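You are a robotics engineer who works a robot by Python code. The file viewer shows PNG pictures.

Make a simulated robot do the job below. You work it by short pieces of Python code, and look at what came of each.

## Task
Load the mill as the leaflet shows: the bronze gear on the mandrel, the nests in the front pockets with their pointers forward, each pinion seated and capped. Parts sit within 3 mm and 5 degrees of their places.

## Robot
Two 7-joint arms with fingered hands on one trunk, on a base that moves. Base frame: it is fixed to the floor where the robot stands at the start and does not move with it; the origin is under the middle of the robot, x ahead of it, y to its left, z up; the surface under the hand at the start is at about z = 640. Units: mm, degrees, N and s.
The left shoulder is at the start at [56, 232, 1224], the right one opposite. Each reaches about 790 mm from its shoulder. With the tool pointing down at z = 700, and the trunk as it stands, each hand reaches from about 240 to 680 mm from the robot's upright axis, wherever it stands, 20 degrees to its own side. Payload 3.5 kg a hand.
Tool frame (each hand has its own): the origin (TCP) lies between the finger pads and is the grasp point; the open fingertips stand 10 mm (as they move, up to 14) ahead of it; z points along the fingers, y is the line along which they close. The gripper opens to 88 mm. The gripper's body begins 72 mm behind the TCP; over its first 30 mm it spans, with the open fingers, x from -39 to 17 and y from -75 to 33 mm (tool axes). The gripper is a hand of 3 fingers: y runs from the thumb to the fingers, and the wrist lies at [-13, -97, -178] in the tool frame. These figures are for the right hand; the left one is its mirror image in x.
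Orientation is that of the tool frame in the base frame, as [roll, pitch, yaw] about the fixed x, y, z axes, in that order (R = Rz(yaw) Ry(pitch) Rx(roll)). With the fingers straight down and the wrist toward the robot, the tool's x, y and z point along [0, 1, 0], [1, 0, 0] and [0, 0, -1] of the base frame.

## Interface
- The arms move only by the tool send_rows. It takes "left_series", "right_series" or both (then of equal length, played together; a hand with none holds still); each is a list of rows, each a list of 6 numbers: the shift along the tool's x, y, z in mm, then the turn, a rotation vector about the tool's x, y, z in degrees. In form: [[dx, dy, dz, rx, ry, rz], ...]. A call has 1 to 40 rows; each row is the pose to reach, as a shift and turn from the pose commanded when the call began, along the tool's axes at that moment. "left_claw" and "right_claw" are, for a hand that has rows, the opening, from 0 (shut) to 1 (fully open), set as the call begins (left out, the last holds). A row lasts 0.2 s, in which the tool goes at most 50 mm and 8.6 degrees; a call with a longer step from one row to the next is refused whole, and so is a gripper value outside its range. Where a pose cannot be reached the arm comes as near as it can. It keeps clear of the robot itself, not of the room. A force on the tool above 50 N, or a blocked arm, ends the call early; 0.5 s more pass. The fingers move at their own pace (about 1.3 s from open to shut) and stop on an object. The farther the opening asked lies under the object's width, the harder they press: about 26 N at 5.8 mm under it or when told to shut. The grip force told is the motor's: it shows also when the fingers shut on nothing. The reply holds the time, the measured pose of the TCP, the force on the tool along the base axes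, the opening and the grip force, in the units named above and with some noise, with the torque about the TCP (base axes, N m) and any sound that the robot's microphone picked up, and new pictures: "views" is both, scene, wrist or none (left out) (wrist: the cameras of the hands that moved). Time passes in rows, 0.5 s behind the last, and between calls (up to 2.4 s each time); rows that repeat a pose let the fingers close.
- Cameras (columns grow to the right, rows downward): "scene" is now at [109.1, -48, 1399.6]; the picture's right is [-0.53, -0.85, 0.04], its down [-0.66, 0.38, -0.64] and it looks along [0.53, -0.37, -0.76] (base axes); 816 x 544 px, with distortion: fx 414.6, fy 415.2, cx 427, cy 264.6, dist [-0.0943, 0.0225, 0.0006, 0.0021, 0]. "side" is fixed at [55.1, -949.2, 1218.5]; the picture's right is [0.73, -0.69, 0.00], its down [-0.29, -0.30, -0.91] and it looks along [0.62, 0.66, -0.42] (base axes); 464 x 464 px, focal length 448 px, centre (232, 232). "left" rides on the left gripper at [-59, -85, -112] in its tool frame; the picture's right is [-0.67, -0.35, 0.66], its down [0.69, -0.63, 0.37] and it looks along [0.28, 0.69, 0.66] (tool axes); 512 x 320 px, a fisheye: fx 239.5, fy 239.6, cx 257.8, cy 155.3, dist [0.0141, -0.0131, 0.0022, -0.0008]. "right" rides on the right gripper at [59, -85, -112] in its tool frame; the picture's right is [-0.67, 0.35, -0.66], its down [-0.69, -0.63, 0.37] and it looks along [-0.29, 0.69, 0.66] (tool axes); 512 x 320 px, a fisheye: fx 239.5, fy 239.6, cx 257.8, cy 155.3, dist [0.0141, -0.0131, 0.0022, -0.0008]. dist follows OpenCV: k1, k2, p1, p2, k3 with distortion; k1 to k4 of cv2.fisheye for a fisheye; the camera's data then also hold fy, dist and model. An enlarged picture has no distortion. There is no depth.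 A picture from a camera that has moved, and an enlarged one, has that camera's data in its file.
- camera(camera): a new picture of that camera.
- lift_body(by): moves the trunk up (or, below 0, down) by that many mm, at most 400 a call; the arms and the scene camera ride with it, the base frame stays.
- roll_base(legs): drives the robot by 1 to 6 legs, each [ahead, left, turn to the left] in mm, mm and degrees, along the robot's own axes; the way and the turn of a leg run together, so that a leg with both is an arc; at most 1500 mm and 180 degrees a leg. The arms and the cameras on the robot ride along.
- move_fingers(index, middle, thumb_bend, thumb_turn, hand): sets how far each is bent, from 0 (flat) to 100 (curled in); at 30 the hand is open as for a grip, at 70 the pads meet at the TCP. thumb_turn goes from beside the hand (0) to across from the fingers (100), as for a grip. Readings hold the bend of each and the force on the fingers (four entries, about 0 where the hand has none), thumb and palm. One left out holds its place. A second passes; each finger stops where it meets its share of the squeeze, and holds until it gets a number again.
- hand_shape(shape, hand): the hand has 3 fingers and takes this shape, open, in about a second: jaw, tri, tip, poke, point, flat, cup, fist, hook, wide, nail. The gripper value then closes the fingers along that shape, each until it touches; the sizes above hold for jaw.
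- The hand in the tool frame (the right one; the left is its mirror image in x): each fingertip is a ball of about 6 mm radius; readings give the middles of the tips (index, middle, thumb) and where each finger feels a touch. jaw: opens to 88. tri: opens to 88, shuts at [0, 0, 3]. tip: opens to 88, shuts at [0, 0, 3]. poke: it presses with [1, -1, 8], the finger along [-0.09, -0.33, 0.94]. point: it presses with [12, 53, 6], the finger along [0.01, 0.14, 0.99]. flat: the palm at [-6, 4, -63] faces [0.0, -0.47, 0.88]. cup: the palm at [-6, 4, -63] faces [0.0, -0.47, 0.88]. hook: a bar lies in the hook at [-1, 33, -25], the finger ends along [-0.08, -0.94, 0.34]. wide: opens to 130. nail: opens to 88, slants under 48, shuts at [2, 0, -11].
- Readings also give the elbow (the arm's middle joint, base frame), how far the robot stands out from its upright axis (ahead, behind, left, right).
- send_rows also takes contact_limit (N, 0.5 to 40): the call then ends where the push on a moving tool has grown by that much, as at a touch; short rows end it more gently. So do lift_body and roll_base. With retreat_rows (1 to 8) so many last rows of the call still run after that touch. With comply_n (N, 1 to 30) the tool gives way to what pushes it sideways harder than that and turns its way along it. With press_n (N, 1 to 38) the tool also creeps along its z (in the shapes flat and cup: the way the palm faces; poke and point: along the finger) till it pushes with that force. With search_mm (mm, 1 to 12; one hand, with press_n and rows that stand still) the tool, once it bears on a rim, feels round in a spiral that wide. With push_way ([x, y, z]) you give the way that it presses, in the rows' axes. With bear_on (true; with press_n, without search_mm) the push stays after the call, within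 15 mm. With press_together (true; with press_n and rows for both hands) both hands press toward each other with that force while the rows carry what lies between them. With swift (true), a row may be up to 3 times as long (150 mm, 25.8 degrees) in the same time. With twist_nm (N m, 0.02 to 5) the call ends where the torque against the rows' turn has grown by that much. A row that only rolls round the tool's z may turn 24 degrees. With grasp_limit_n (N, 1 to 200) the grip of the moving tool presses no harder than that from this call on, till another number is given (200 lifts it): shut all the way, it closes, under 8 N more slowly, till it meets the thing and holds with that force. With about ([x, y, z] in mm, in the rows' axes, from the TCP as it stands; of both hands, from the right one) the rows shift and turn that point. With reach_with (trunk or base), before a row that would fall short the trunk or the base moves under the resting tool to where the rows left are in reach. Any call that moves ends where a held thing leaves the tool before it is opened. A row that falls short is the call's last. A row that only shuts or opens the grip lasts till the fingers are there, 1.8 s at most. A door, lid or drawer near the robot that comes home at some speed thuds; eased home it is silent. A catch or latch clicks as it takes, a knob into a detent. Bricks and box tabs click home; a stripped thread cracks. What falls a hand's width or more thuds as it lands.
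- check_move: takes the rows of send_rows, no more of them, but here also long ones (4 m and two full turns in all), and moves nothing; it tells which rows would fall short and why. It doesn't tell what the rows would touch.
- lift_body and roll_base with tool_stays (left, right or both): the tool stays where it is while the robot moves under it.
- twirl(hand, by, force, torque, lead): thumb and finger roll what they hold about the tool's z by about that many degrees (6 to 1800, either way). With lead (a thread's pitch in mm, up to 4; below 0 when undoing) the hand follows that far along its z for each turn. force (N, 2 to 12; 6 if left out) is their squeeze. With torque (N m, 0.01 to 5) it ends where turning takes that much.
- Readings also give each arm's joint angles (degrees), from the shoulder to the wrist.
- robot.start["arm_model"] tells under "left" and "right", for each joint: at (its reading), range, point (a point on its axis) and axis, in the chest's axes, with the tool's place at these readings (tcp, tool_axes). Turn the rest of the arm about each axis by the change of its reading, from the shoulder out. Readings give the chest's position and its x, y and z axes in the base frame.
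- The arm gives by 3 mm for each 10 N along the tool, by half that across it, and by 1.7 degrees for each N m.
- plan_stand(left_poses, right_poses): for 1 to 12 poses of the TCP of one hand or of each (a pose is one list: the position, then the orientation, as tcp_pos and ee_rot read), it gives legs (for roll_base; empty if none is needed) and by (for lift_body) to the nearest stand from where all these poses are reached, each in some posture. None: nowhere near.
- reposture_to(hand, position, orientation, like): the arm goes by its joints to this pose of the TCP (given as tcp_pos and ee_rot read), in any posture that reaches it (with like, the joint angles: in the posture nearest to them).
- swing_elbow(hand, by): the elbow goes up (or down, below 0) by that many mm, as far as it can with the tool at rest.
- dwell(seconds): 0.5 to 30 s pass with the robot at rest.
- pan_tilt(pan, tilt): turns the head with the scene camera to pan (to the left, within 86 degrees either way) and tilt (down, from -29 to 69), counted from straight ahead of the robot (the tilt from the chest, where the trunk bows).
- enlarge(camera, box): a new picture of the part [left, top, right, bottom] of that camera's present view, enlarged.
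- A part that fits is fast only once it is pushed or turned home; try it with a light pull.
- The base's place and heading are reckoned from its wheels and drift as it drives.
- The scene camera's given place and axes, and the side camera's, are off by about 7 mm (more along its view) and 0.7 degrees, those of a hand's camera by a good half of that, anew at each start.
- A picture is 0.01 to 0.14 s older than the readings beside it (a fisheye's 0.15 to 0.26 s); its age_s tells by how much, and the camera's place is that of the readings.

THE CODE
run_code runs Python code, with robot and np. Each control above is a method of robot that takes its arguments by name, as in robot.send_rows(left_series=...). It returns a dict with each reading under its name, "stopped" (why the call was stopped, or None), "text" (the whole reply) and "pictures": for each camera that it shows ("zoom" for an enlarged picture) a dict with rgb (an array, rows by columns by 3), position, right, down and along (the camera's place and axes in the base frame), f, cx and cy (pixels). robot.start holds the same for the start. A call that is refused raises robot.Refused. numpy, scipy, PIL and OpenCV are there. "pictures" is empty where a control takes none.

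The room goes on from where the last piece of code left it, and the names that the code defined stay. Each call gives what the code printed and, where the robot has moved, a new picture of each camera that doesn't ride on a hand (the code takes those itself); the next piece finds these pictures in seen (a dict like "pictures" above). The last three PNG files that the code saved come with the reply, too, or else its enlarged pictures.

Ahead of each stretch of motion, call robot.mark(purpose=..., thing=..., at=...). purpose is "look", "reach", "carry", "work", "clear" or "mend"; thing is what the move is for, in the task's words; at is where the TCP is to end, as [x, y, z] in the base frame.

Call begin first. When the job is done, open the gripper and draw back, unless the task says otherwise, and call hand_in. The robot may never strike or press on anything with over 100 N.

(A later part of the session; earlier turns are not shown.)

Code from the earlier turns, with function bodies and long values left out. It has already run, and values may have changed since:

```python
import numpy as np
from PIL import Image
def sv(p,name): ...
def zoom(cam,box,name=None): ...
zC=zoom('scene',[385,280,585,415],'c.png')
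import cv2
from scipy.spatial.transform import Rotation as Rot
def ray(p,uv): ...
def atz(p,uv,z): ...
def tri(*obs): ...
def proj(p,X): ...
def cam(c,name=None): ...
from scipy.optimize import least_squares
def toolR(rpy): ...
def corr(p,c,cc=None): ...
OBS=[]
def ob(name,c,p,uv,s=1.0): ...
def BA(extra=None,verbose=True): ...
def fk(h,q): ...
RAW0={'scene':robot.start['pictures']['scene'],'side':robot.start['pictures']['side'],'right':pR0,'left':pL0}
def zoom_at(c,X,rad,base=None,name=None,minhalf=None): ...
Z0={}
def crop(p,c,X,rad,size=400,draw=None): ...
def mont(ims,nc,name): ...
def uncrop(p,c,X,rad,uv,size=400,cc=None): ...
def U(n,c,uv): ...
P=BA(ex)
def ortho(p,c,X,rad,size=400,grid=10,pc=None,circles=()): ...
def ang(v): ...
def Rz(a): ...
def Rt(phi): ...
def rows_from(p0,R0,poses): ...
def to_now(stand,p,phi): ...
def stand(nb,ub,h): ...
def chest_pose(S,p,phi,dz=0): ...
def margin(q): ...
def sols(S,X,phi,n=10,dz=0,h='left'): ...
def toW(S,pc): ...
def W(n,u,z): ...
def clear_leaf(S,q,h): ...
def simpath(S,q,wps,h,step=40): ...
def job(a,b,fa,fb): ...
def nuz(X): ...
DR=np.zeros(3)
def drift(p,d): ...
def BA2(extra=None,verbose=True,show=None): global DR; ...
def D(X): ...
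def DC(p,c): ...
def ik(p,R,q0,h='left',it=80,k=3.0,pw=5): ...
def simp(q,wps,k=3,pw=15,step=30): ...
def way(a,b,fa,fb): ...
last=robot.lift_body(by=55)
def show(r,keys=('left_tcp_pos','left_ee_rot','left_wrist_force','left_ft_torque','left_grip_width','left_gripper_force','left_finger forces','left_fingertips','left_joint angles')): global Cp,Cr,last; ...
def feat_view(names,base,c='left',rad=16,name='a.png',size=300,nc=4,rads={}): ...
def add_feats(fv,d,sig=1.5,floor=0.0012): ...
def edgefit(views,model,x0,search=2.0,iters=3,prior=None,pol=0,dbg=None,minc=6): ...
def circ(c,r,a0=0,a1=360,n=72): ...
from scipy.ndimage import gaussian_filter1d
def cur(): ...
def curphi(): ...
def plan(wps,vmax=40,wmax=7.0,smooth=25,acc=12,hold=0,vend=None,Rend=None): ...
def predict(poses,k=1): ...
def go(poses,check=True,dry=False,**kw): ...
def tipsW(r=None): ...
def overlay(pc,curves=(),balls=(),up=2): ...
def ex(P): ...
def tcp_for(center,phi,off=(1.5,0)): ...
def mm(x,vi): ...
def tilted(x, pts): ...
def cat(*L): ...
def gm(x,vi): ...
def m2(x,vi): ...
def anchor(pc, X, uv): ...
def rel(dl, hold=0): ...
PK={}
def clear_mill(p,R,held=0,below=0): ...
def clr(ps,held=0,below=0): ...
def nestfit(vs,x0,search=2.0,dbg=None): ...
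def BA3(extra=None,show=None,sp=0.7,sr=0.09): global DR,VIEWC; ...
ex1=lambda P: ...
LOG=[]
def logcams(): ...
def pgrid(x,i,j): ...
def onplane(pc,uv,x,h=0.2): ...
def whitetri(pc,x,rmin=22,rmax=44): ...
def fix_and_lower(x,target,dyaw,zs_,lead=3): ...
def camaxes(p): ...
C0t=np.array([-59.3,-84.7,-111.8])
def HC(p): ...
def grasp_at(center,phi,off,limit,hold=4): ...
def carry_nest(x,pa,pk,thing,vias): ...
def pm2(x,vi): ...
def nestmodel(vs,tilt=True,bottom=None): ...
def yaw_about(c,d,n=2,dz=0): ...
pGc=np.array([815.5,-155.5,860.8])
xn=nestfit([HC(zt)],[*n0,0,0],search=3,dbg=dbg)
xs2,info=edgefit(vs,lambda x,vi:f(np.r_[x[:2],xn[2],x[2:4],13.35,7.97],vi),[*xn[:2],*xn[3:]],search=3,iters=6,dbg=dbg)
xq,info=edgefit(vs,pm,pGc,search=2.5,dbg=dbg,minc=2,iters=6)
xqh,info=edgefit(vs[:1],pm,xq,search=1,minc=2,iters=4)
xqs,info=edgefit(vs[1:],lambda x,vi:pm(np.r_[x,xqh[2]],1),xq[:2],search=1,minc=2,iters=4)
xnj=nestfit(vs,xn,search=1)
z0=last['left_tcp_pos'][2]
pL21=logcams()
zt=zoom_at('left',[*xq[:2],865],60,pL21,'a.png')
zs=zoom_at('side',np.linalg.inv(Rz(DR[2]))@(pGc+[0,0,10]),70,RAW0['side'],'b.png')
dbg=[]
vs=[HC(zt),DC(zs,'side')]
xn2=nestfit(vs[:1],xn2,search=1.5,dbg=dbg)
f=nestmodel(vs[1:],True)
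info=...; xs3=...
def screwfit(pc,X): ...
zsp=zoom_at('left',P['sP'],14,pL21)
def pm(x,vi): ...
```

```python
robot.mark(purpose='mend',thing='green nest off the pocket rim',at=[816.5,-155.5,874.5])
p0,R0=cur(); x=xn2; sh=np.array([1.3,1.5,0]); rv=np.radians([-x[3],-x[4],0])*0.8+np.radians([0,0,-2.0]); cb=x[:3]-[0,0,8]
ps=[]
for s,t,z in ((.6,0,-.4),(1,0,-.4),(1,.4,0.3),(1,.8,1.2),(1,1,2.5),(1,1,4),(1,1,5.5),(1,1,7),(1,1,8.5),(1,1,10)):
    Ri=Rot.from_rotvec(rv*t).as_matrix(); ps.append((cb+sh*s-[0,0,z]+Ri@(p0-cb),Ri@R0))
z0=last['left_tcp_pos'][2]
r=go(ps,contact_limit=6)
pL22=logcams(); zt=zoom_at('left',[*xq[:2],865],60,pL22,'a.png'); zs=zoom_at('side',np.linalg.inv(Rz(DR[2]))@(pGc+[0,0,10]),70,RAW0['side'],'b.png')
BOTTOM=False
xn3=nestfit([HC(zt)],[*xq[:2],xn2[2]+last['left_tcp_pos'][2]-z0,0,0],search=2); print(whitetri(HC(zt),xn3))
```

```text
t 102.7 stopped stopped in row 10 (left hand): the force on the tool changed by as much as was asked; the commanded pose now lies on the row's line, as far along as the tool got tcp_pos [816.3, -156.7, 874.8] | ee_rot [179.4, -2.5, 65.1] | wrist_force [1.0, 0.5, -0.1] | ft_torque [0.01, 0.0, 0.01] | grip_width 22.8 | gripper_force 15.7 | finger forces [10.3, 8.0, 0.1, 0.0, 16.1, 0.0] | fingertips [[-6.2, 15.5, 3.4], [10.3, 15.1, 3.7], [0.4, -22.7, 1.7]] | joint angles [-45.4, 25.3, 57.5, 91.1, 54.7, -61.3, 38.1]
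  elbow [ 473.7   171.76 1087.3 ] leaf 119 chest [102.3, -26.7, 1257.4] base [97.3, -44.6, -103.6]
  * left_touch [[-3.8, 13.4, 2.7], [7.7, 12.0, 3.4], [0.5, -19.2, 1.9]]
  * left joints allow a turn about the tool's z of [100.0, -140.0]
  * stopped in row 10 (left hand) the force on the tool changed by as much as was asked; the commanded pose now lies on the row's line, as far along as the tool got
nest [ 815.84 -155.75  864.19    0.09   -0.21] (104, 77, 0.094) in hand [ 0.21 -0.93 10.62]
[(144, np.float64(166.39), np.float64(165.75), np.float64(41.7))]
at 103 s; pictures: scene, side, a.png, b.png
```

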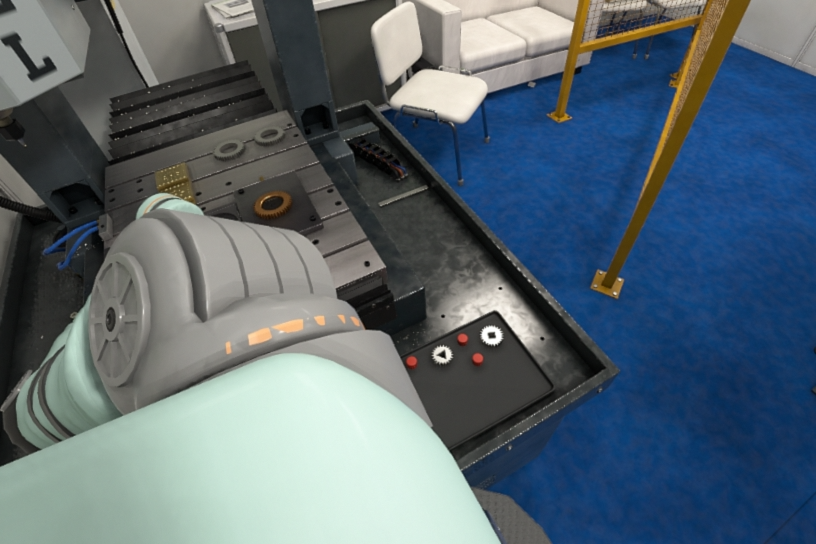

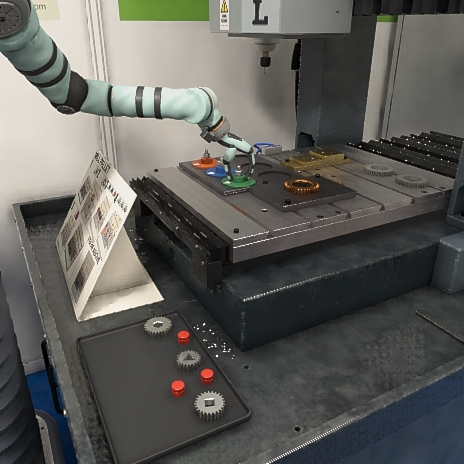

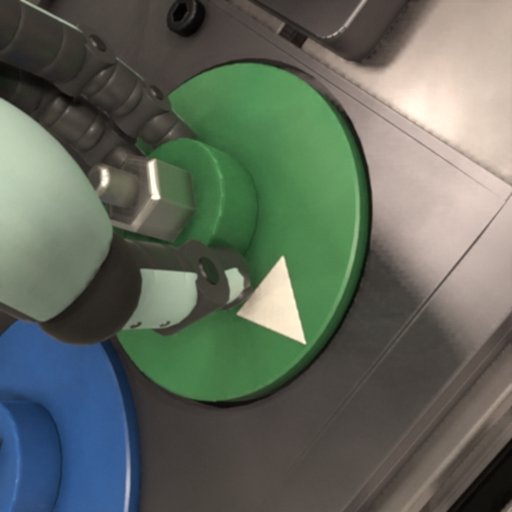

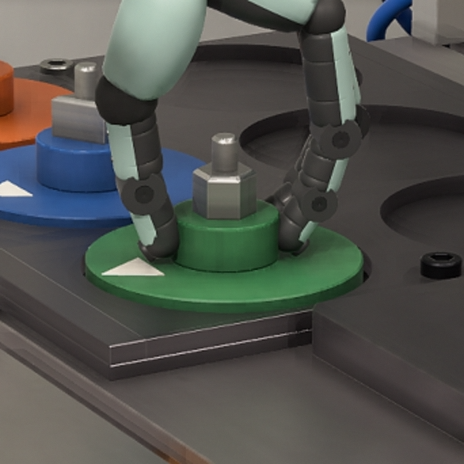

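```python
robot.mark(purpose='clear',thing='green nest',at=[816.3,-156.7,935.0])
r=robot.send_rows(left_series=[[0]*6],left_claw=0.70); show(r)
pL23=logcams(); zt=zoom_at('left',[*xq[:2],865],60,pL23)
xG=nestfit([HC(zt)],xn3,search=2); print(whitetri(HC(zt),xG))
PM={}; ims=[]
for n,k in (('hex',6),('tri',3),('sq',4)):
    V=np.array([P[f'{n}{j}'] for j in range(k)]); c=V.mean(0)
    a=np.degrees(np.angle(np.sum(np.exp(1j*k*np.radians([ang(v-c) for v in V])))))/k; Rc_=np.linalg.norm(V-c,axis=1).mean()
    pc=DC(Z0[n,'scene'],'scene')
    # centre this view on its own corners
    cs=np.mean([atz(pc,o[3],c[2]) for o in OBS if o[0][:-1]==n and o[0][-1].isdigit() and o[1]=='scene' and o[2]['f']>5000],0)
    im=ortho(pc,None,cs,32,size=800,grid=0,pc=pc); gy=cv2.GaussianBlur(im.min(2),(0,0),1.5)
    m=(gy>(135 if n=='hex' else 165)).astype(np.uint8); m=cv2.morphologyEx(m,cv2.MORPH_OPEN,np.ones((3,3)))
    cn=max(cv2.findContours(m,cv2.RETR_EXTERNAL,cv2.CHAIN_APPROX_NONE)[0],key=len)[:,0].astype(float)
    xy=np.stack([-(cn[:,1]-400),-(cn[:,0]-400)],1)*.08; xy=gaussian_filter1d(xy,3,axis=0,mode='wrap')
    rr=np.hypot(*xy.T); root=np.percentile(rr,12); sel=rr<root+.45
    s=least_squares(lambda q:np.hypot(*(xy[sel]-q[:2]).T)-q[2],[0,0,root],loss='cauchy',f_scale=.1).x
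    xy=(xy-s[:2])@Rz(a)[:2,:2]; tg2=np.roll(xy,-2,0)-np.roll(xy,2,0); nn=np.stack([tg2[:,1],-tg2[:,0]],1); nn/=np.linalg.norm(nn,axis=1)[:,None]
    if (nn*xy).sum()<0: nn=-nn
    st_=len(xy)//330; PM[n]=dict(k=k,c=c,a=a,Rc=Rc_,root=s[2],tip=np.percentile(np.hypot(*xy.T),99),xy=np.c_[xy,0*rr][::st_],nn=np.c_[nn,0*rr][::st_])
    print(n,c,'corner',round(a,2),'Rc',round(Rc_,2),'root',s,'tip',round(PM[n]['tip'],2))
    cv2.polylines(im,[cn.astype(np.int32)],True,(255,0,255),1); ims.append(cv2.resize(im,(500,500),interpolation=cv2.INTER_AREA))
mont(ims,3,'a.png')
im=ortho(None or zC,None,[430,-400,652],180,size=900,grid=0,pc=DC(zC,'scene')); Image.fromarray(im).save('b.png')
```

```text
t 104.2 stopped None tcp_pos [816.0, -156.9, 874.4] | ee_rot [179.4, -2.5, 65.1] | wrist_force [0.1, -0.2, -0.5] | ft_torque [-0.03, -0.01, 0.02] | grip_width 59.4 | gripper_force 0.1 | finger forces [0.0, 0.0, 0.0, 0.0, 0.0, 0.0] | fingertips [[-6.1, 37.7, 3.2], [9.8, 35.4, 4.0], [-0.3, -37.4, 2.0]] | joint angles [-45.4, 25.3, 57.5, 91.0, 54.6, -61.3, 38.1]
  elbow [ 474.29  170.05 1082.8 ] leaf 119 chest [102.1, -26.7, 1257.4] base [97.3, -44.6, -103.6]
  * left_mean force [0.43, 0.05, 0.46]
  * right_mean force [0.03, 0.0, -0.03]
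  * left joints allow a turn about the tool's z of [100.0, -140.0]
nest [ 815.9  -155.83  864.2    -0.06   -0.08] (107, 75, 0.096) in hand [ 0.48 -0.65 10.23]
[(111, np.float64(168.8), np.float64(167.07), np.float64(41.7)), (241, np.float64(109.04), np.float64(108.72), np.float64(37.4))]
hex [ 481.24 -279.01  657.79] corner 1.14 Rc 11.55 root [ 0.09  0.12 24.38] tip 28.1
tri [ 468.36 -402.64  657.78] corner 54.79 Rc 14.46 root [ 0.27 -0.02 18.42] tip 22.16
sq [ 429.85 -513.23  657.77] corner 11.02 Rc 11.95 root [ 0.07  0.02 21.44] tip 25.15
at 104 s; pictures: scene, side, a.png, b.png
```

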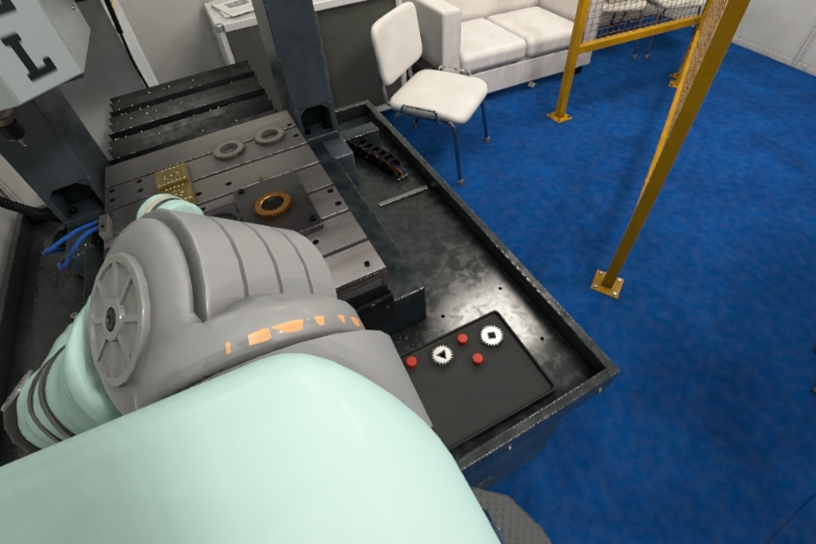

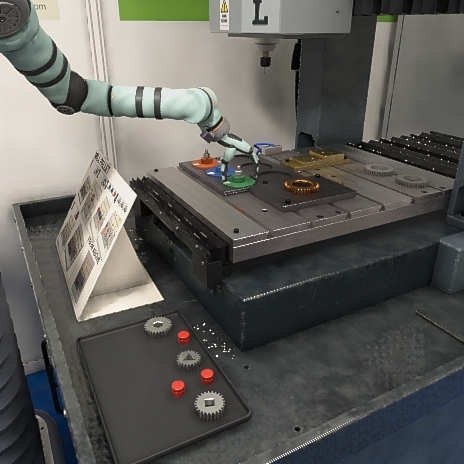

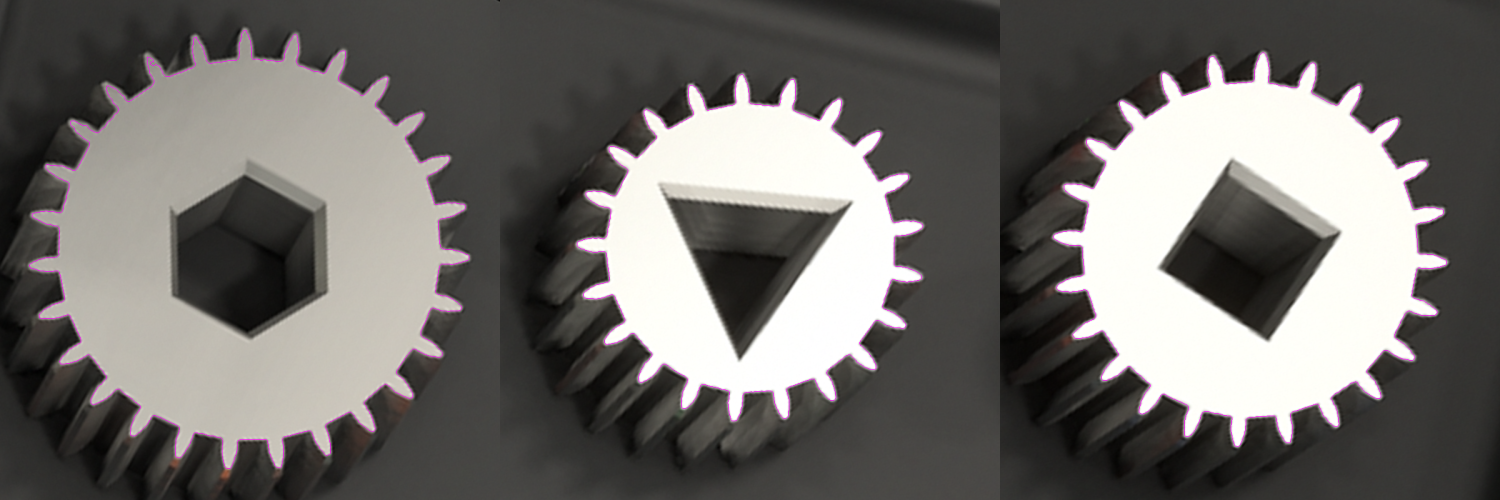

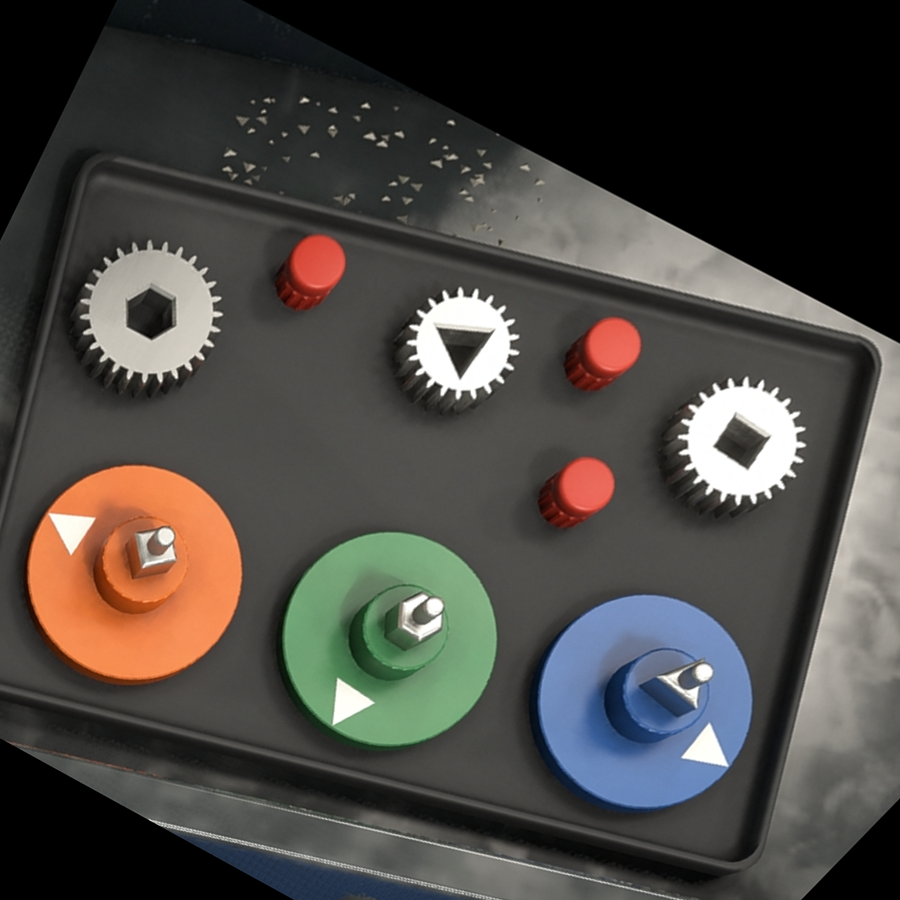

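```python
def polyg(k,Rc,z=0,m=8,t0=.15):
    V=np.array([[Rc*np.cos(2*np.pi*j/k),Rc*np.sin(2*np.pi*j/k),z] for j in range(k+1)]); A=[];Nn=[]
    for j in range(k):
        mid=(V[j]+V[j+1])/2*[1,1,0]; mid/=np.linalg.norm(mid)
        for t in np.linspace(t0,1-t0,m): A.append(V[j]+(V[j+1]-V[j])*t); Nn.append(mid)
    return np.array(A),np.array(Nn)
def RP(x): return Rot.from_rotvec(np.radians([x[3],x[4],0])).as_matrix()@Rz(x[5])
def pinfit(n,vs,x0,search=1.0,dbg=None,coarse=3.0,prior=None):
    m=PM[n]; A,Nn=cat((m['xy'],m['nn']),polyg(m['k'],m['Rc'],m=12))
    def f(x,vi): R=RP(x); return A@R.T+x[:3],Nn@R.T
    x0=np.array(x0,float)
    if coarse:
        pc=vs[0]; im=cv2.GaussianBlur(np.asarray(pc['rgb']).astype(np.float32).mean(2),(0,0),2.0); gx=cv2.Sobel(im,cv2.CV_32F,1,0); gy=cv2.Sobel(im,cv2.CV_32F,0,1)
        best=(-1,None); sc=pc['f']/((x0[:3]-pc['position'])@pc['along'])
        for da in np.arange(-5,5.1,1.25):
            x=x0+[0,0,0,0,0,da]; X,N_=f(x,0); uv=proj(pc,X); tg_=proj(pc,X+np.cross([0,0,1],N_)*.1)-uv; nn=np.stack([tg_[:,1],-tg_[:,0]],1); nn/=np.linalg.norm(nn,axis=1)[:,None]
            J=np.stack([(proj(pc,X+e)-uv) for e in ([1,0,0],[0,1,0])],-1)
            gg=np.arange(-coarse,coarse+.01,.35); dd=np.array([(a,b) for a in gg for b in gg])
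            U_=(uv[None]+np.einsum('nij,mj->mni',J,dd)).astype(np.float32)
            s=np.minimum(np.abs(cv2.remap(gx,U_[...,0],U_[...,1],1)*nn[:,0]+cv2.remap(gy,U_[...,0],U_[...,1],1)*nn[:,1]),60).sum(1)
            j=s.argmax()
            if s[j]>best[0]: best=(s[j],x+[*dd[j],0,0,0,0])
        x0=best[1]
    x,info=edgefit(vs,f,x0,search=search,dbg=dbg,iters=6,prior=prior,minc=8)
    p_,R_=cur(); print(n,x,info,'in hand',R_.T@(x[:3]-p_)); return x
def to_tray(target,fa,off,h,thing,mid):
    p_,R_=cur(); f0=curphi(); hov=tcp_for(target,fa,off)+[0,0,h]
    robot.mark(purpose='reach',thing=thing,at=[float(x) for x in hov-[0,0,h]])
    u0=nuz(p_)[1]
    ps=plan([(np.r_[p_[:2],942],f0),(W(750,max(-150,u0-230),938),f0*.65+fa*.35),(W(600,-310,900),f0*.25+fa*.75),(mid,fa),(hov,fa)],smooth=20,hold=2)
    print(len(ps),predict(ps)); c=clr(ps); print(c); print(np.array([p-p_ for p,R in ps[:5]]).round().tolist()); assert c[2:].min()>15
    return ps
ps=to_tray(PM['sq']['c'],-48,(1.5,-0.8),32,'square-bored pinion',W(545,-390,770))
r=go(ps)
pL24=logcams(); sv(pL24,'b.png'); zt=zoom_at('left',PM['sq']['c'],33,pL24); dbg=[]
xs_=pinfit('sq',[HC(zt)],[*PM['sq']['c'],0,0,PM['sq']['a']],dbg=dbg); mont(dbg,1,'a.png')
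```

```text
24 pred err 0.0 margin 17 leaf 50 q [  2.  21.  -5.  75.   3. -66.  89.] elbow [453. -74. 974.]
[  7.  25.  49.  52.  52.  51.  50.  53.  70.  63.  58.  52.  61.  76.  93.  98. 108. 114. 116. 116. 118. 118. 118. 118.]
[[-0.0, -0.0, 6.0], [-0.0, -0.0, 24.0], [-2.0, -3.0, 53.0], [-23.0, -30.0, 67.0], [-47.0, -62.0, 66.0]]
t 109.7 stopped None tcp_pos [428.3, -513.8, 688.5] | ee_rot [-180.0, -0.1, 41.8] | wrist_force [0.3, -0.4, -0.1] | ft_torque [-0.02, -0.02, 0.02] | grip_width 59.4 | gripper_force 0.1 | finger forces [0.1, 0.0, 0.0, 0.0, 0.0, 0.1] | fingertips [[-5.1, 37.7, 3.1], [9.8, 35.4, 4.0], [-0.3, -37.4, 2.0]] | joint angles [1.3, 21.9, -6.0, 75.3, 3.9, -66.1, 90.1]
  elbow [453.54 -70.96 974.8 ] leaf 56 chest [100.5, -29.1, 1258.3] base [97.3, -44.6, -103.6]
  * left_mean force [0.21, -0.26, 0.0]
  * right_mean force [-0.32, 0.19, 0.13]
  * left joints allow a turn about the tool's z of [130.0, -90.0]
sq [ 424.33 -509.88  661.36    0.39    1.28    8.79] (78, 47, 0.174) in hand [-0.39 -5.57 27.13]
at 110 s; pictures: scene, side, b.png, a.png
```

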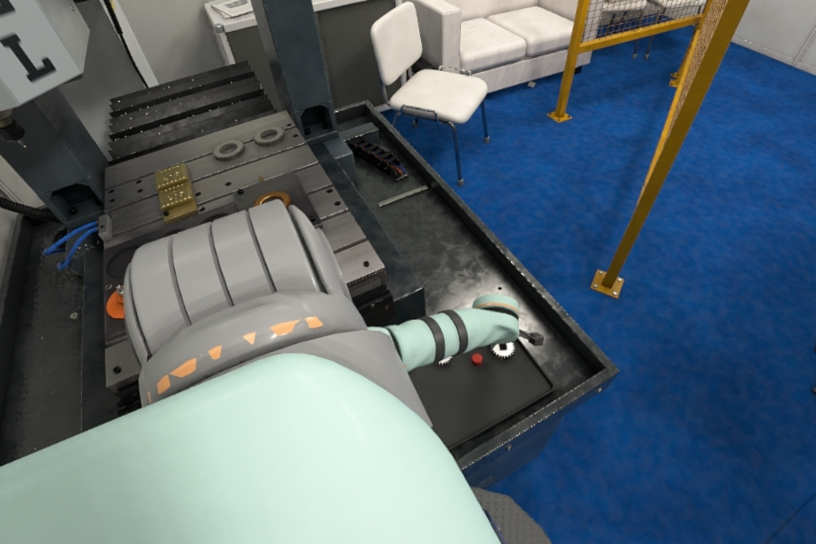

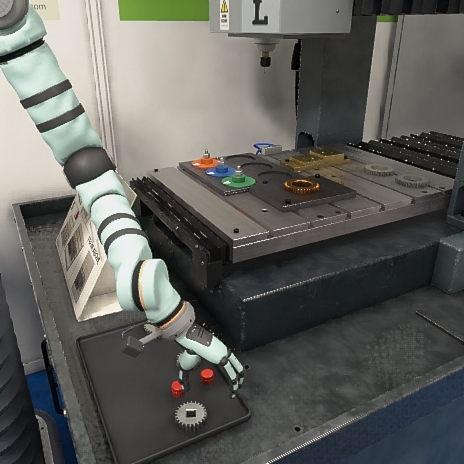

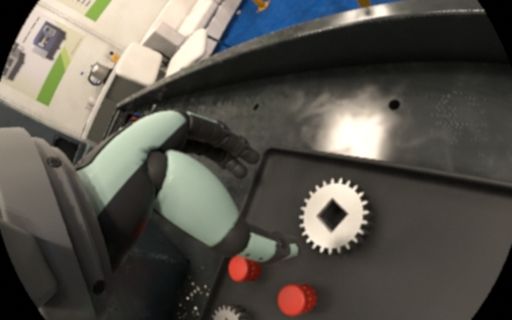

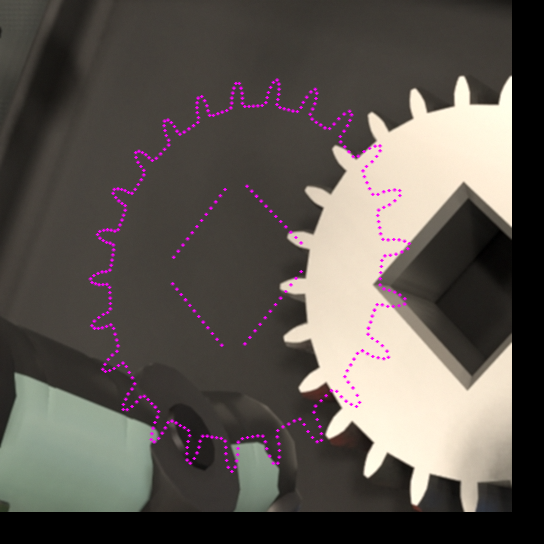

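```python
print(last['text'][:200],'...',last['text'][-500:])
c0=atz(HC(pL24),(333,215),657.5); print('rough',c0)
zt=zoom_at('left',c0,35,pL24); dbg=[]
pc=HC(zt); g_=cv2.GaussianBlur(zt['rgb'].min(2),(0,0),1)
sv(zt,'b.png')
best=None
for a0 in (1,11,21):
    x=pinfit('sq',[pc],[*c0,0,0,a0],dbg=dbg)
pS3=cam('scene'); zs=zoom('side',[130,300,260,440],'c.png')
mont(dbg,3,'a.png')
```

```text
time_s: 109.7
left_tcp_pos: [428.3, -513.8, 688.5]
left_ee_rot: [-180.0, -0.1, 41.8]
left_wrist_force: [0.3, -0.4, -0.1]
left_mean force: [0.21, -0.26, 0.0]
left_ft_torque: [-0.02, -0.02, 0.02]
left_g ... 1.7], [-8.7, 49.6, 3.1], [-0.7, -50.7, 0.7]]
right_joint angles: [8.9, 142.9, -38.2, 136.4, 59.6, -8.4, 76.0]
right_elbow: [-332.5, 25.1, 1488.0]
left joints allow a turn about the tool's z of: [130.0, -90.0]
trunk travel left (down, up): [-333.0, 121.0]
robot x, y, heading: [97.3, -44.6, -103.6]
stands out: [419.0, 261.0, 490.0, 509.0]
chest position: [100.5, -29.1, 1258.3]
chest axes: [[-0.2346, -0.9712, -0.0416], [0.972, -0.2348, 0.0003], [-0.01, -0.0403, 0.9991]]
head pan, tilt: [61.9, 48.1]
rough [ 393.59 -510.9   657.5 ]
sq [ 394.03 -510.55  658.36   -0.09    0.16    5.65] (400, 400, 0.059) in hand [-23.44 -25.26  30.1 ]
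sq [ 394.03 -510.55  658.36   -0.09    0.16    5.65] (400, 400, 0.059) in hand [-23.44 -25.26  30.1 ]
sq [ 394.02 -510.56  658.39   -0.13    0.15   20.63] (384, 364, 0.067) in hand [-23.45 -25.27  30.07]
at 110 s; pictures: b.png, c.png, a.png
```

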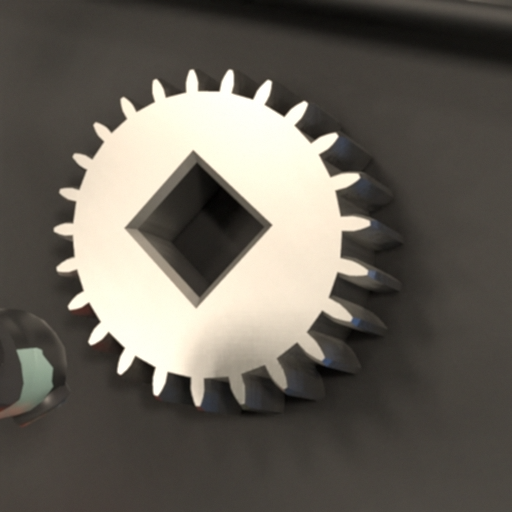

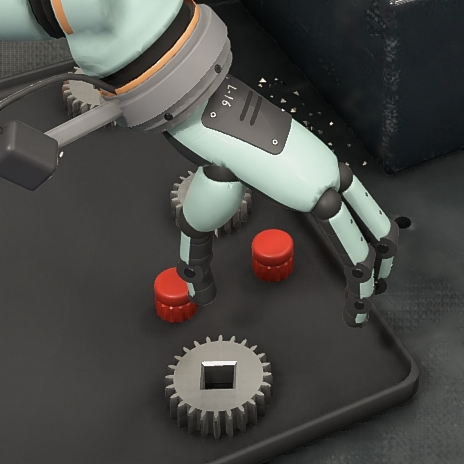

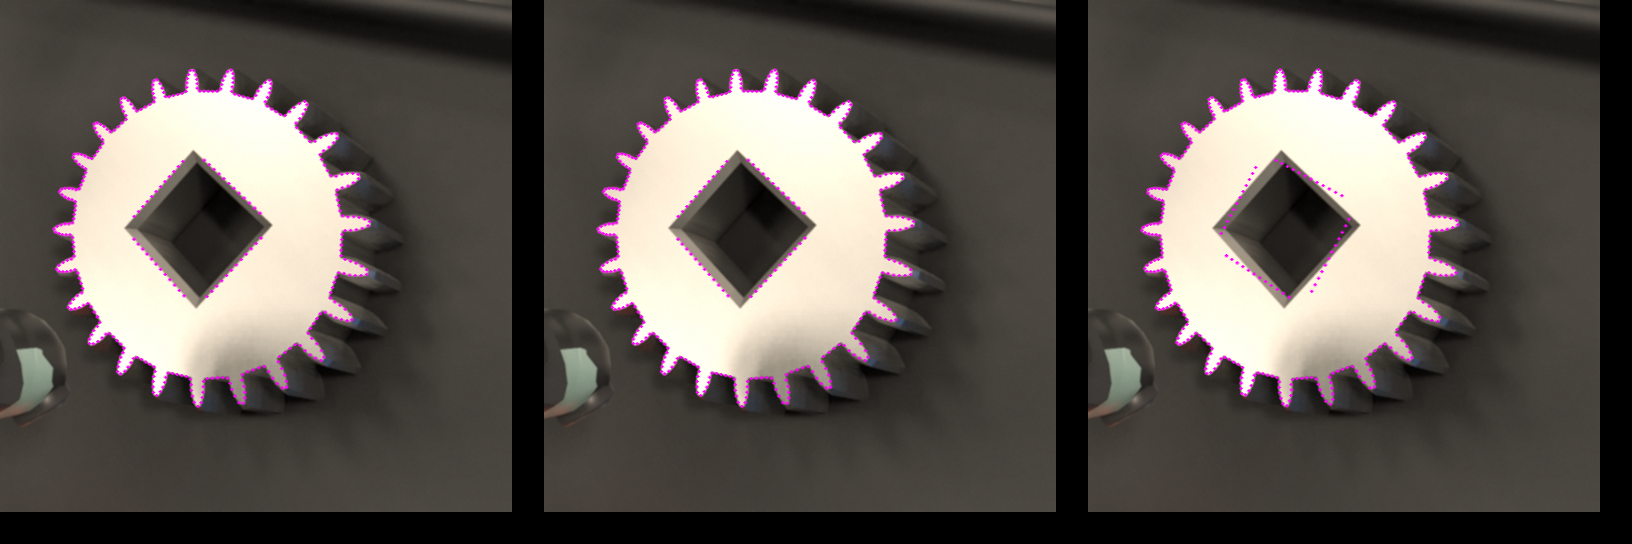

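```python
xs_=pinfit('sq',[HC(zt)],[394,-510.5,658.3,0,0,5.6],coarse=0)
def grasp2(center,phi,off,limit,hold=5,up=22):
    tg_=tcp_for(center,phi,off); p_,_=cur()
    far=np.linalg.norm((tg_-p_)[:2])>8
    wp=[(np.r_[tg_[:2],p_[2]-(3 if far else 8)],phi),(tg_,phi)]
    r=go(plan(wp,vmax=12,acc=4,smooth=4),contact_limit=4)
    if r['stopped']: return r
    return r
robot.mark(purpose='reach',thing='square-bored pinion',at=[float(v) for v in tcp_for([*xs_[:2],xs_[2]-1.2],-46,(1.5,-0.5))])
r=grasp2([*xs_[:2],xs_[2]-1.2],-46,(1.5,-0.5),14)
pL25=logcams(); zt=zoom_at('left',xs_[:3],36,pL25); dbg=[]
x1=pinfit('sq',[HC(zt)],xs_,dbg=dbg); mont(dbg,1,'a.png')
```

```text
sq [ 394.02 -510.55  658.37   -0.09    0.18    5.64] (400, 400, 0.057) in hand [-23.44 -25.26  30.09]
t 112.9 stopped None tcp_pos [393.7, -511.5, 656.4] | ee_rot [-179.9, -0.2, 44.3] | wrist_force [-0.7, 0.0, 0.7] | ft_torque [0.01, 0.0, 0.01] | grip_width 59.4 | gripper_force 0.0 | finger forces [0.0, 0.0, 0.0, 0.0, 0.0, 0.0] | fingertips [[-5.1, 37.7, 3.1], [9.8, 35.4, 4.0], [-0.3, -37.4, 2.0]] | joint angles [5.2, 17.4, -9.0, 66.8, -3.2, -64.3, 97.8]
  elbow [428.79 -94.23 968.9 ] leaf 77 chest [100.2, -29.1, 1258.0] base [97.3, -44.6, -103.6]
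  * left joints allow a turn about the tool's z of [120.0, -70.0]
sq [ 393.32 -511.12  656.83    0.     -0.      5.69] (348, 321, 0.052) in hand [-0.01 -0.53 -0.43]
at 113 s; pictures: scene, side, a.png
```

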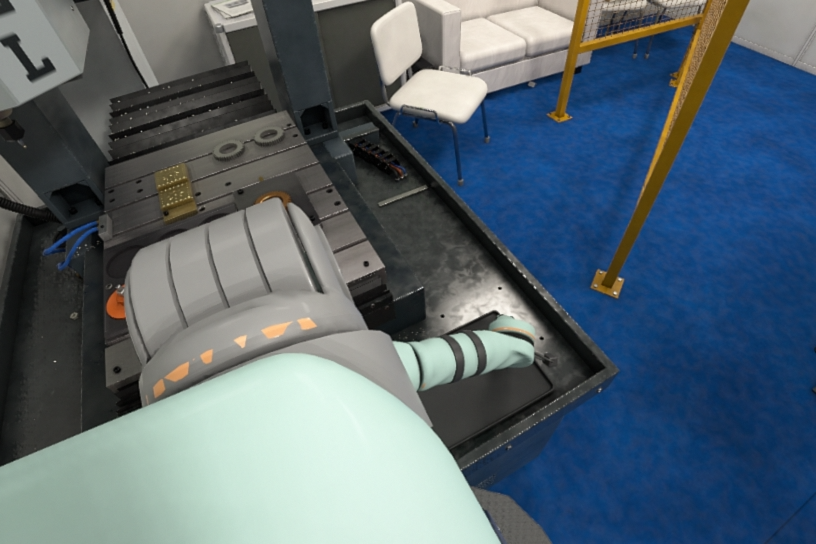

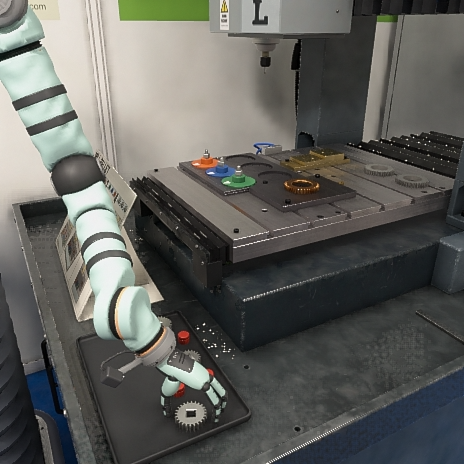

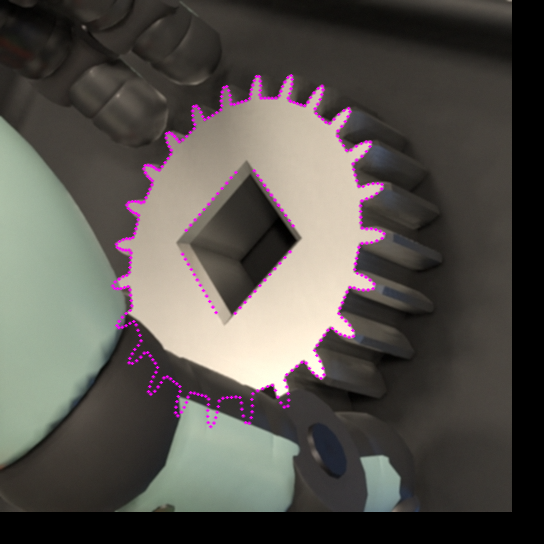

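```python
def close_on(x,want=(1.5,-0.5,-2.2),limit=14,n=7):
    p_,R_=cur(); d=R_.T@(x[:3]-p_)-np.array(want); d[1]=0 if abs(d[1])<1.5 else d[1]
    r=robot.send_rows(left_series=[[float(d[0]),float(d[1]),float(d[2]),0,0,0]]*n,left_claw=0.0,grasp_limit_n=limit); show(r); return r
r=close_on(x1)
pL26=logcams(); zt=zoom_at('left',xs_[:3],36,pL26); dbg=[]
x2=pinfit('sq',[HC(zt)],x1,dbg=dbg); mont(dbg,1,'a.png')
```

```text
t 114.4 stopped None tcp_pos [392.7, -513.0, 656.2] | ee_rot [-179.9, -0.2, 44.3] | wrist_force [-0.6, -0.7, 0.9] | ft_torque [0.0, 0.0, 0.0] | grip_width 43.7 | gripper_force 13.8 | finger forces [8.6, 4.5, 0.0, 0.0, 13.6, 0.0] | fingertips [[-4.2, 27.1, 2.7], [9.9, 26.8, 3.0], [-0.5, -31.3, 2.3]] | joint angles [5.4, 17.3, -9.1, 66.3, -3.4, -64.1, 97.9]
  elbow [429.16 -98.14 970.8 ] leaf 77 chest [100.2, -29.1, 1258.0] base [97.3, -44.6, -103.6]
  * left_mean force [-0.27, 0.08, 0.47]
  * left_touch [[-5.9, 22.8, 3.2], [9.3, 23.3, 3.5], [0.1, -27.0, 2.7]]
  * right_mean force [0.07, -0.17, -0.03]
  * left joints allow a turn about the tool's z of [120.0, -70.0]
sq [ 393.46 -511.99  657.93   -0.01   -0.03    6.88] (310, 291, 0.05) in hand [ 1.25 -0.2  -1.72]
at 114 s; pictures: scene, side, a.png
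```

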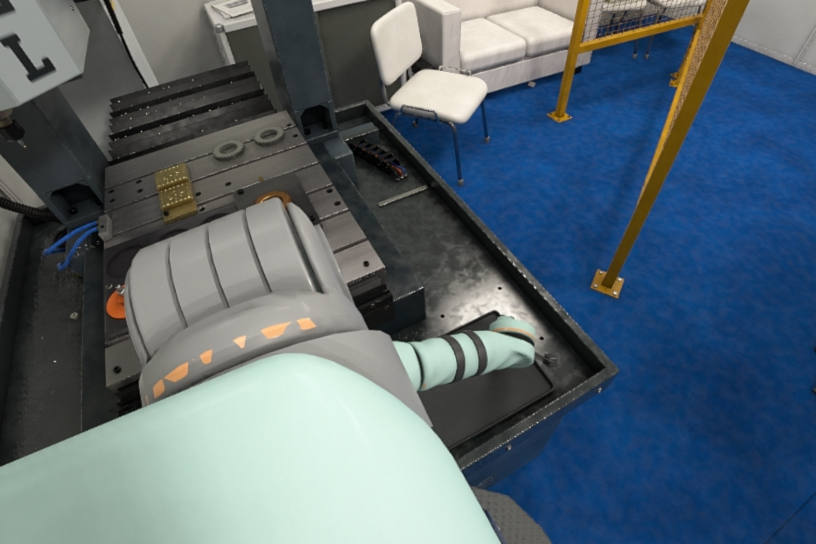

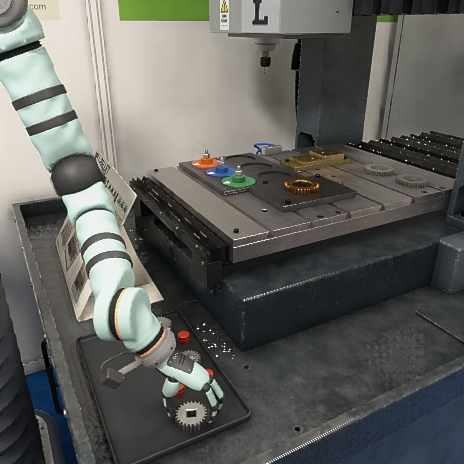

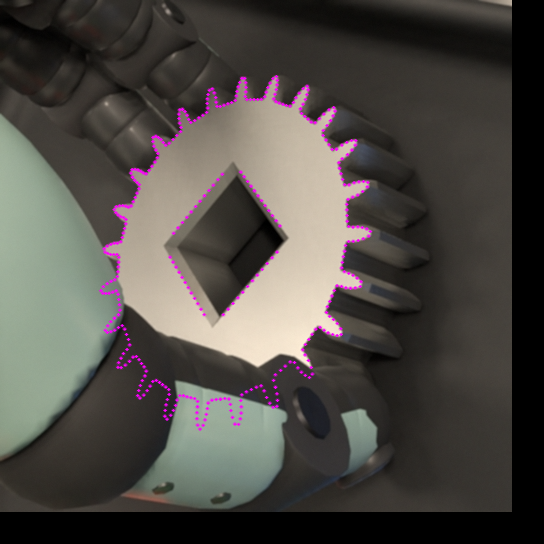

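```python
def carry_pin(n,x,key,nest,thing,dpick,vias):
    p_,R_=cur(); pin=R_.T@(x[:3]-p_); f0=curphi(); per=360/PM[n]['k']
    d=(key-x[5]-dpick+per/2)%per-per/2+dpick; fb=f0+d
    hov=tcp_for([*nest[:2],920.5+pin[2]],fb,pin[:2])
    robot.mark(purpose='carry',thing=thing,at=[float(v) for v in hov-[0,0,29]])
    ps=plan([(p_+[0,0,55],f0)]+[(v,f0+d*s) for v,s in vias]+[(hov+[0,0,22],fb),(hov,fb)],smooth=18,hold=2)
    print(len(ps),'turn',round(d,1),predict(ps)); c=clr(ps,PM[n]['tip'],13); print(c); assert c.min()>15
    go(ps); return pin,x[5]+d
def unD(X): return np.linalg.inv(Rz(DR[2]))@(np.array(X)-[DR[0],DR[1],0])
NO=np.array([857.1,26.5,863.7])
pin,a_=carry_pin('sq',x2,167.0,NO,'square pinion onto the orange nest',70,[(W(520,-390,790),.12),(W(630,-305,915),.4),(W(760,-40,945),.75)])
pL27=logcams(); sv(pL27,'b.png'); p_,R_=cur(); c0=p_+R_@pin
zt=zoom_at('left',c0,34,pL27); zn=zoom_at('left',NO+[0,0,8],52,pL27); zs=zoom_at('side',unD(NO+[0,0,30]),55,RAW0['side']); dbg=[]
x3=pinfit('sq',[HC(zt)],[*c0,0,0,a_],dbg=dbg)
BOTTOM=False
xN=nestfit([HC(zn)],[*NO,0,0],search=3,dbg=dbg); print(whitetri(HC(zn),xN))
x3s=pinfit('sq',[DC(zs,'side')],x3,dbg=dbg,prior=lambda x:np.r_[(x[2]-x3[2])/.05,(x[3:]-x3[3:])/.1])
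mont(dbg,3,'a.png')
```

```text
29 turn 70.1 pred err 0.0 margin 19 leaf 70 q [-39.  21.  85.  83.  44. -86.  66.] elbow [ 461.  160. 1062.]
[149. 149. 148. 141. 126. 107.  97.  77.  63.  61.  57.  59.  63.  67.  67.  60.  57.  59.  64.  67.  67.  66.  66.  64.  57.  47.  43.  43.  43.]
t 121.1 stopped None tcp_pos [860.6, 26.2, 913.3] | ee_rot [-179.6, 0.2, 114.3] | wrist_force [0.7, -0.1, -1.9] | ft_torque [-0.03, 0.0, 0.01] | grip_width 42.7 | gripper_force 14.4 | finger forces [8.8, 4.9, 0.1, 0.0, 13.3, 0.0] | fingertips [[-6.8, 26.2, 3.7], [9.8, 26.5, 3.6], [0.2, -30.7, 3.5]] | joint angles [-40.0, 21.4, 84.1, 81.2, 44.2, -85.0, 66.4]
  elbow [ 462.57  160.72 1065.4 ] leaf 120 chest [102.3, -26.4, 1259.3] base [97.3, -44.6, -103.6]
  * left_mean force [-0.33, 0.19, -1.55]
  * left_touch [[-4.9, 23.4, 3.9], [8.8, 23.1, 3.1], [0.0, -26.8, 2.7]]
  * right_mean force [0.05, -0.01, -0.07]
  * left joints allow a turn about the tool's z of [90.0, -90.0]
sq [860.16  27.04 913.92  -0.92   0.13  76.78] (322, 273, 0.05) in hand [ 0.94 -0.06 -0.63]
nest [855.82  25.22 863.2   -0.3    0.09] (96, 56, 0.1) in hand [ 1.25 -4.41 50.13]
[(78, np.float64(166.42), np.float64(167.13), np.float64(41.0)), (114, np.float64(105.85), np.float64(105.85), np.float64(44.0))]
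sq [862.91  30.47 913.93  -0.88   0.09  76.76] (352, 211, 0.145) in hand [ 2.94  3.86 -0.67]
at 121 s; pictures: scene, side, b.png, a.png
```

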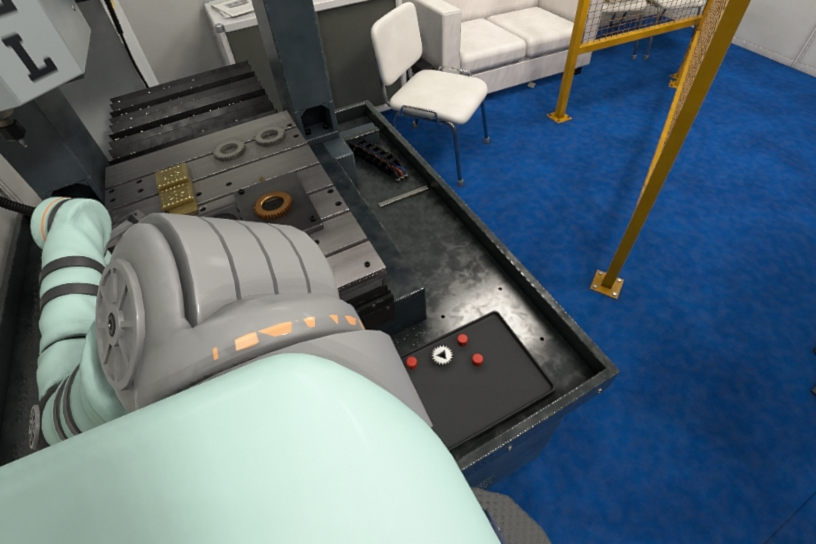

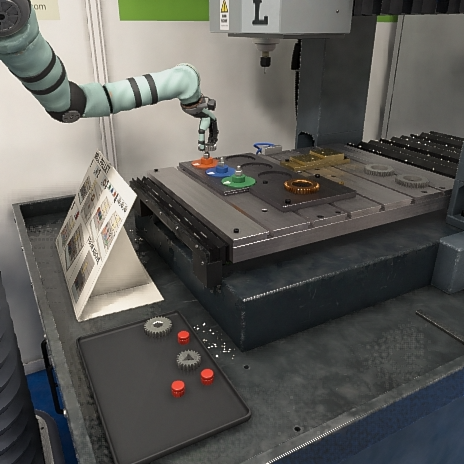

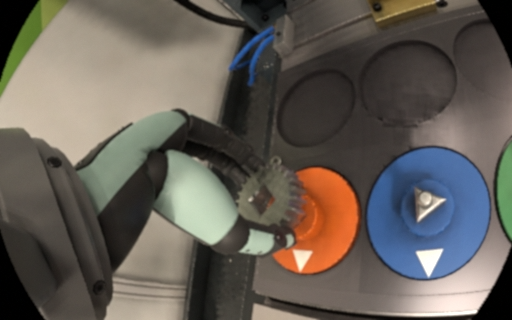

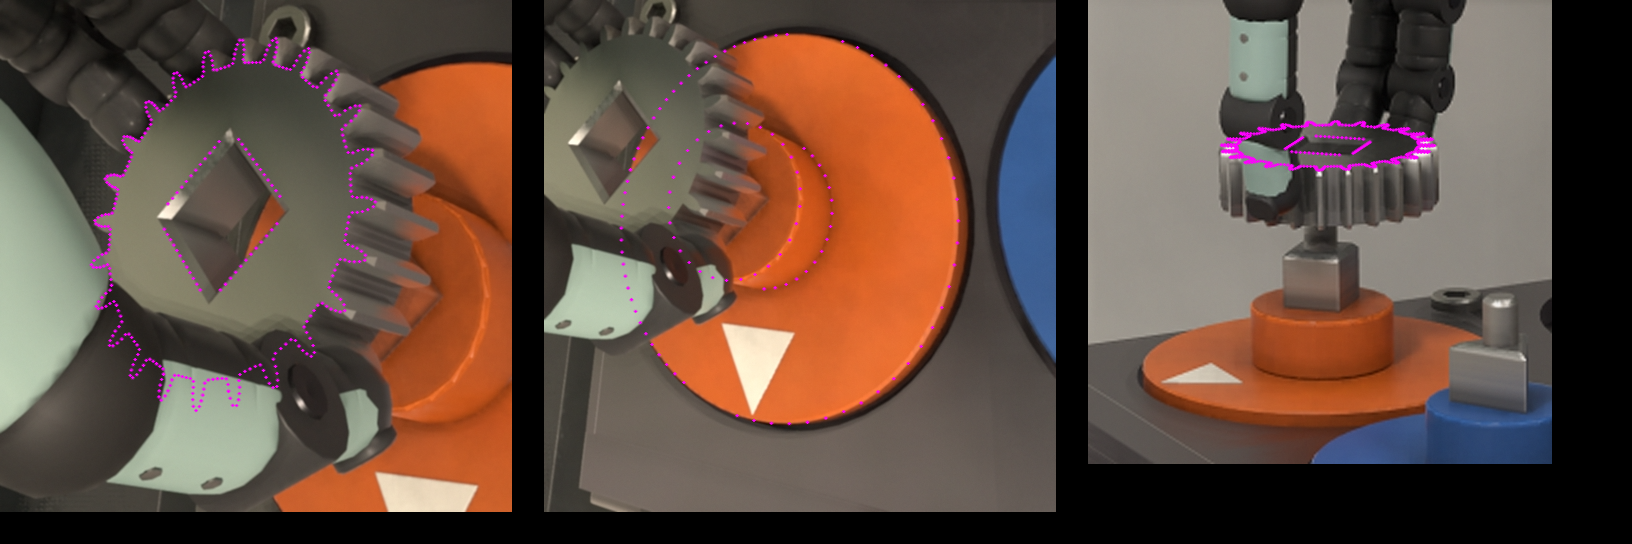

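```python
def nestvis(pc,x0,dbg=None,search=1.5):
    # seated nest seen past a held part: only the arcs on the camera's side, no tilt
    def f(x,vi):
        a=ang(pc['position']-x[:3])
        return cat(circ(x[:3]-[0,0,.7],42.9,a-70,a+110,50),circ(x[:3]-[0,0,.05],42.2,a-55,a+55,24),circ(x[:3],17,a-45,a+70,20),circ(x[:3]+[0,0,13.35],16.8,a-40,a+70,20))
    x,info=edgefit([pc],f,x0[:3],search=search,dbg=dbg,iters=6); print('nest',x,info); return x
def look_pin(n,N,a0,pin,name='a.png',side=True):
    pl_=logcams(); p_,R_=cur(); c0=p_+R_@pin
    zt=zoom_at('left',c0,PM[n]['tip']+9,pl_); zn=zoom_at('left',N+[0,0,5],52,pl_); dbg=[]
    x=pinfit(n,[HC(zt)],[*c0,0,0,a0],dbg=dbg)
    xN=nestvis(HC(zn),N,dbg,search=2.5); w=[a for a in whitetri(HC(zn),np.r_[xN,0,0]) if abs(a[1]-167)<12]; print('pointer',w)
    zs=zoom_at('side',unD(N+[0,0,25]),50,RAW0['side'])
    im=np.zeros((544,544,3),np.uint8); im[:464,:464]=zs['rgb']; dbg.append(im); mont(dbg,3,name)
    print('offset nest-part',xN[:2]-x[:2],'height over disc',x[2]-xN[2])
    return x,xN,zs,R_.T@(x[:3]-p_)
xNv=nestvis(HC(zn),xN); print(xNv[:2]-x3[:2])
tgt_=(xNv[:2]+xN[:2])/2
r=go(fix_and_lower(x3,tgt_,77.05-x3[5],[-1.5,-1.5,0,3,6,7.5,7.5]),contact_limit=3)
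x4,xN4,zs,pin=look_pin('sq',xNv,77,R_.T@(x3[:3]-p_))
```

```text
nest [855.94  25.45 862.36] (104, 77, 0.081)
[-4.22 -1.58]
t 122.7 stopped None tcp_pos [856.0, 24.0, 908.1] | ee_rot [179.9, -0.5, 114.5] | wrist_force [0.6, 0.1, -1.0] | ft_torque [0.0, 0.01, 0.01] | grip_width 42.7 | gripper_force 13.9 | finger forces [8.7, 4.8, 0.0, 0.1, 13.3, 0.0] | fingertips [[-6.8, 26.2, 3.7], [9.8, 26.5, 3.6], [0.2, -30.7, 3.5]] | joint angles [-39.4, 20.3, 83.2, 82.5, 42.4, -84.9, 67.3]
  elbow [ 457.05  157.92 1058.6 ] leaf 115 chest [102.3, -26.4, 1259.3] base [97.3, -44.6, -103.6]
  * left_touch [[-4.8, 22.1, 4.2], [7.8, 23.9, 3.2], [-0.7, -27.3, 3.0]]
  * left joints allow a turn about the tool's z of [90.0, -90.0]
sq [855.55  24.8  908.73  -0.13  -0.13  76.97] (322, 279, 0.047) in hand [ 0.92 -0.08 -0.62]
nest [855.91  25.23 866.5 ] (109, 73, 0.142)
pointer [(105, np.float64(170.5), np.float64(168.62), np.float64(40.0))]
offset nest-part [0.37 0.43] height over disc 42.22931137168371
at 123 s; pictures: scene, side, a.png
```

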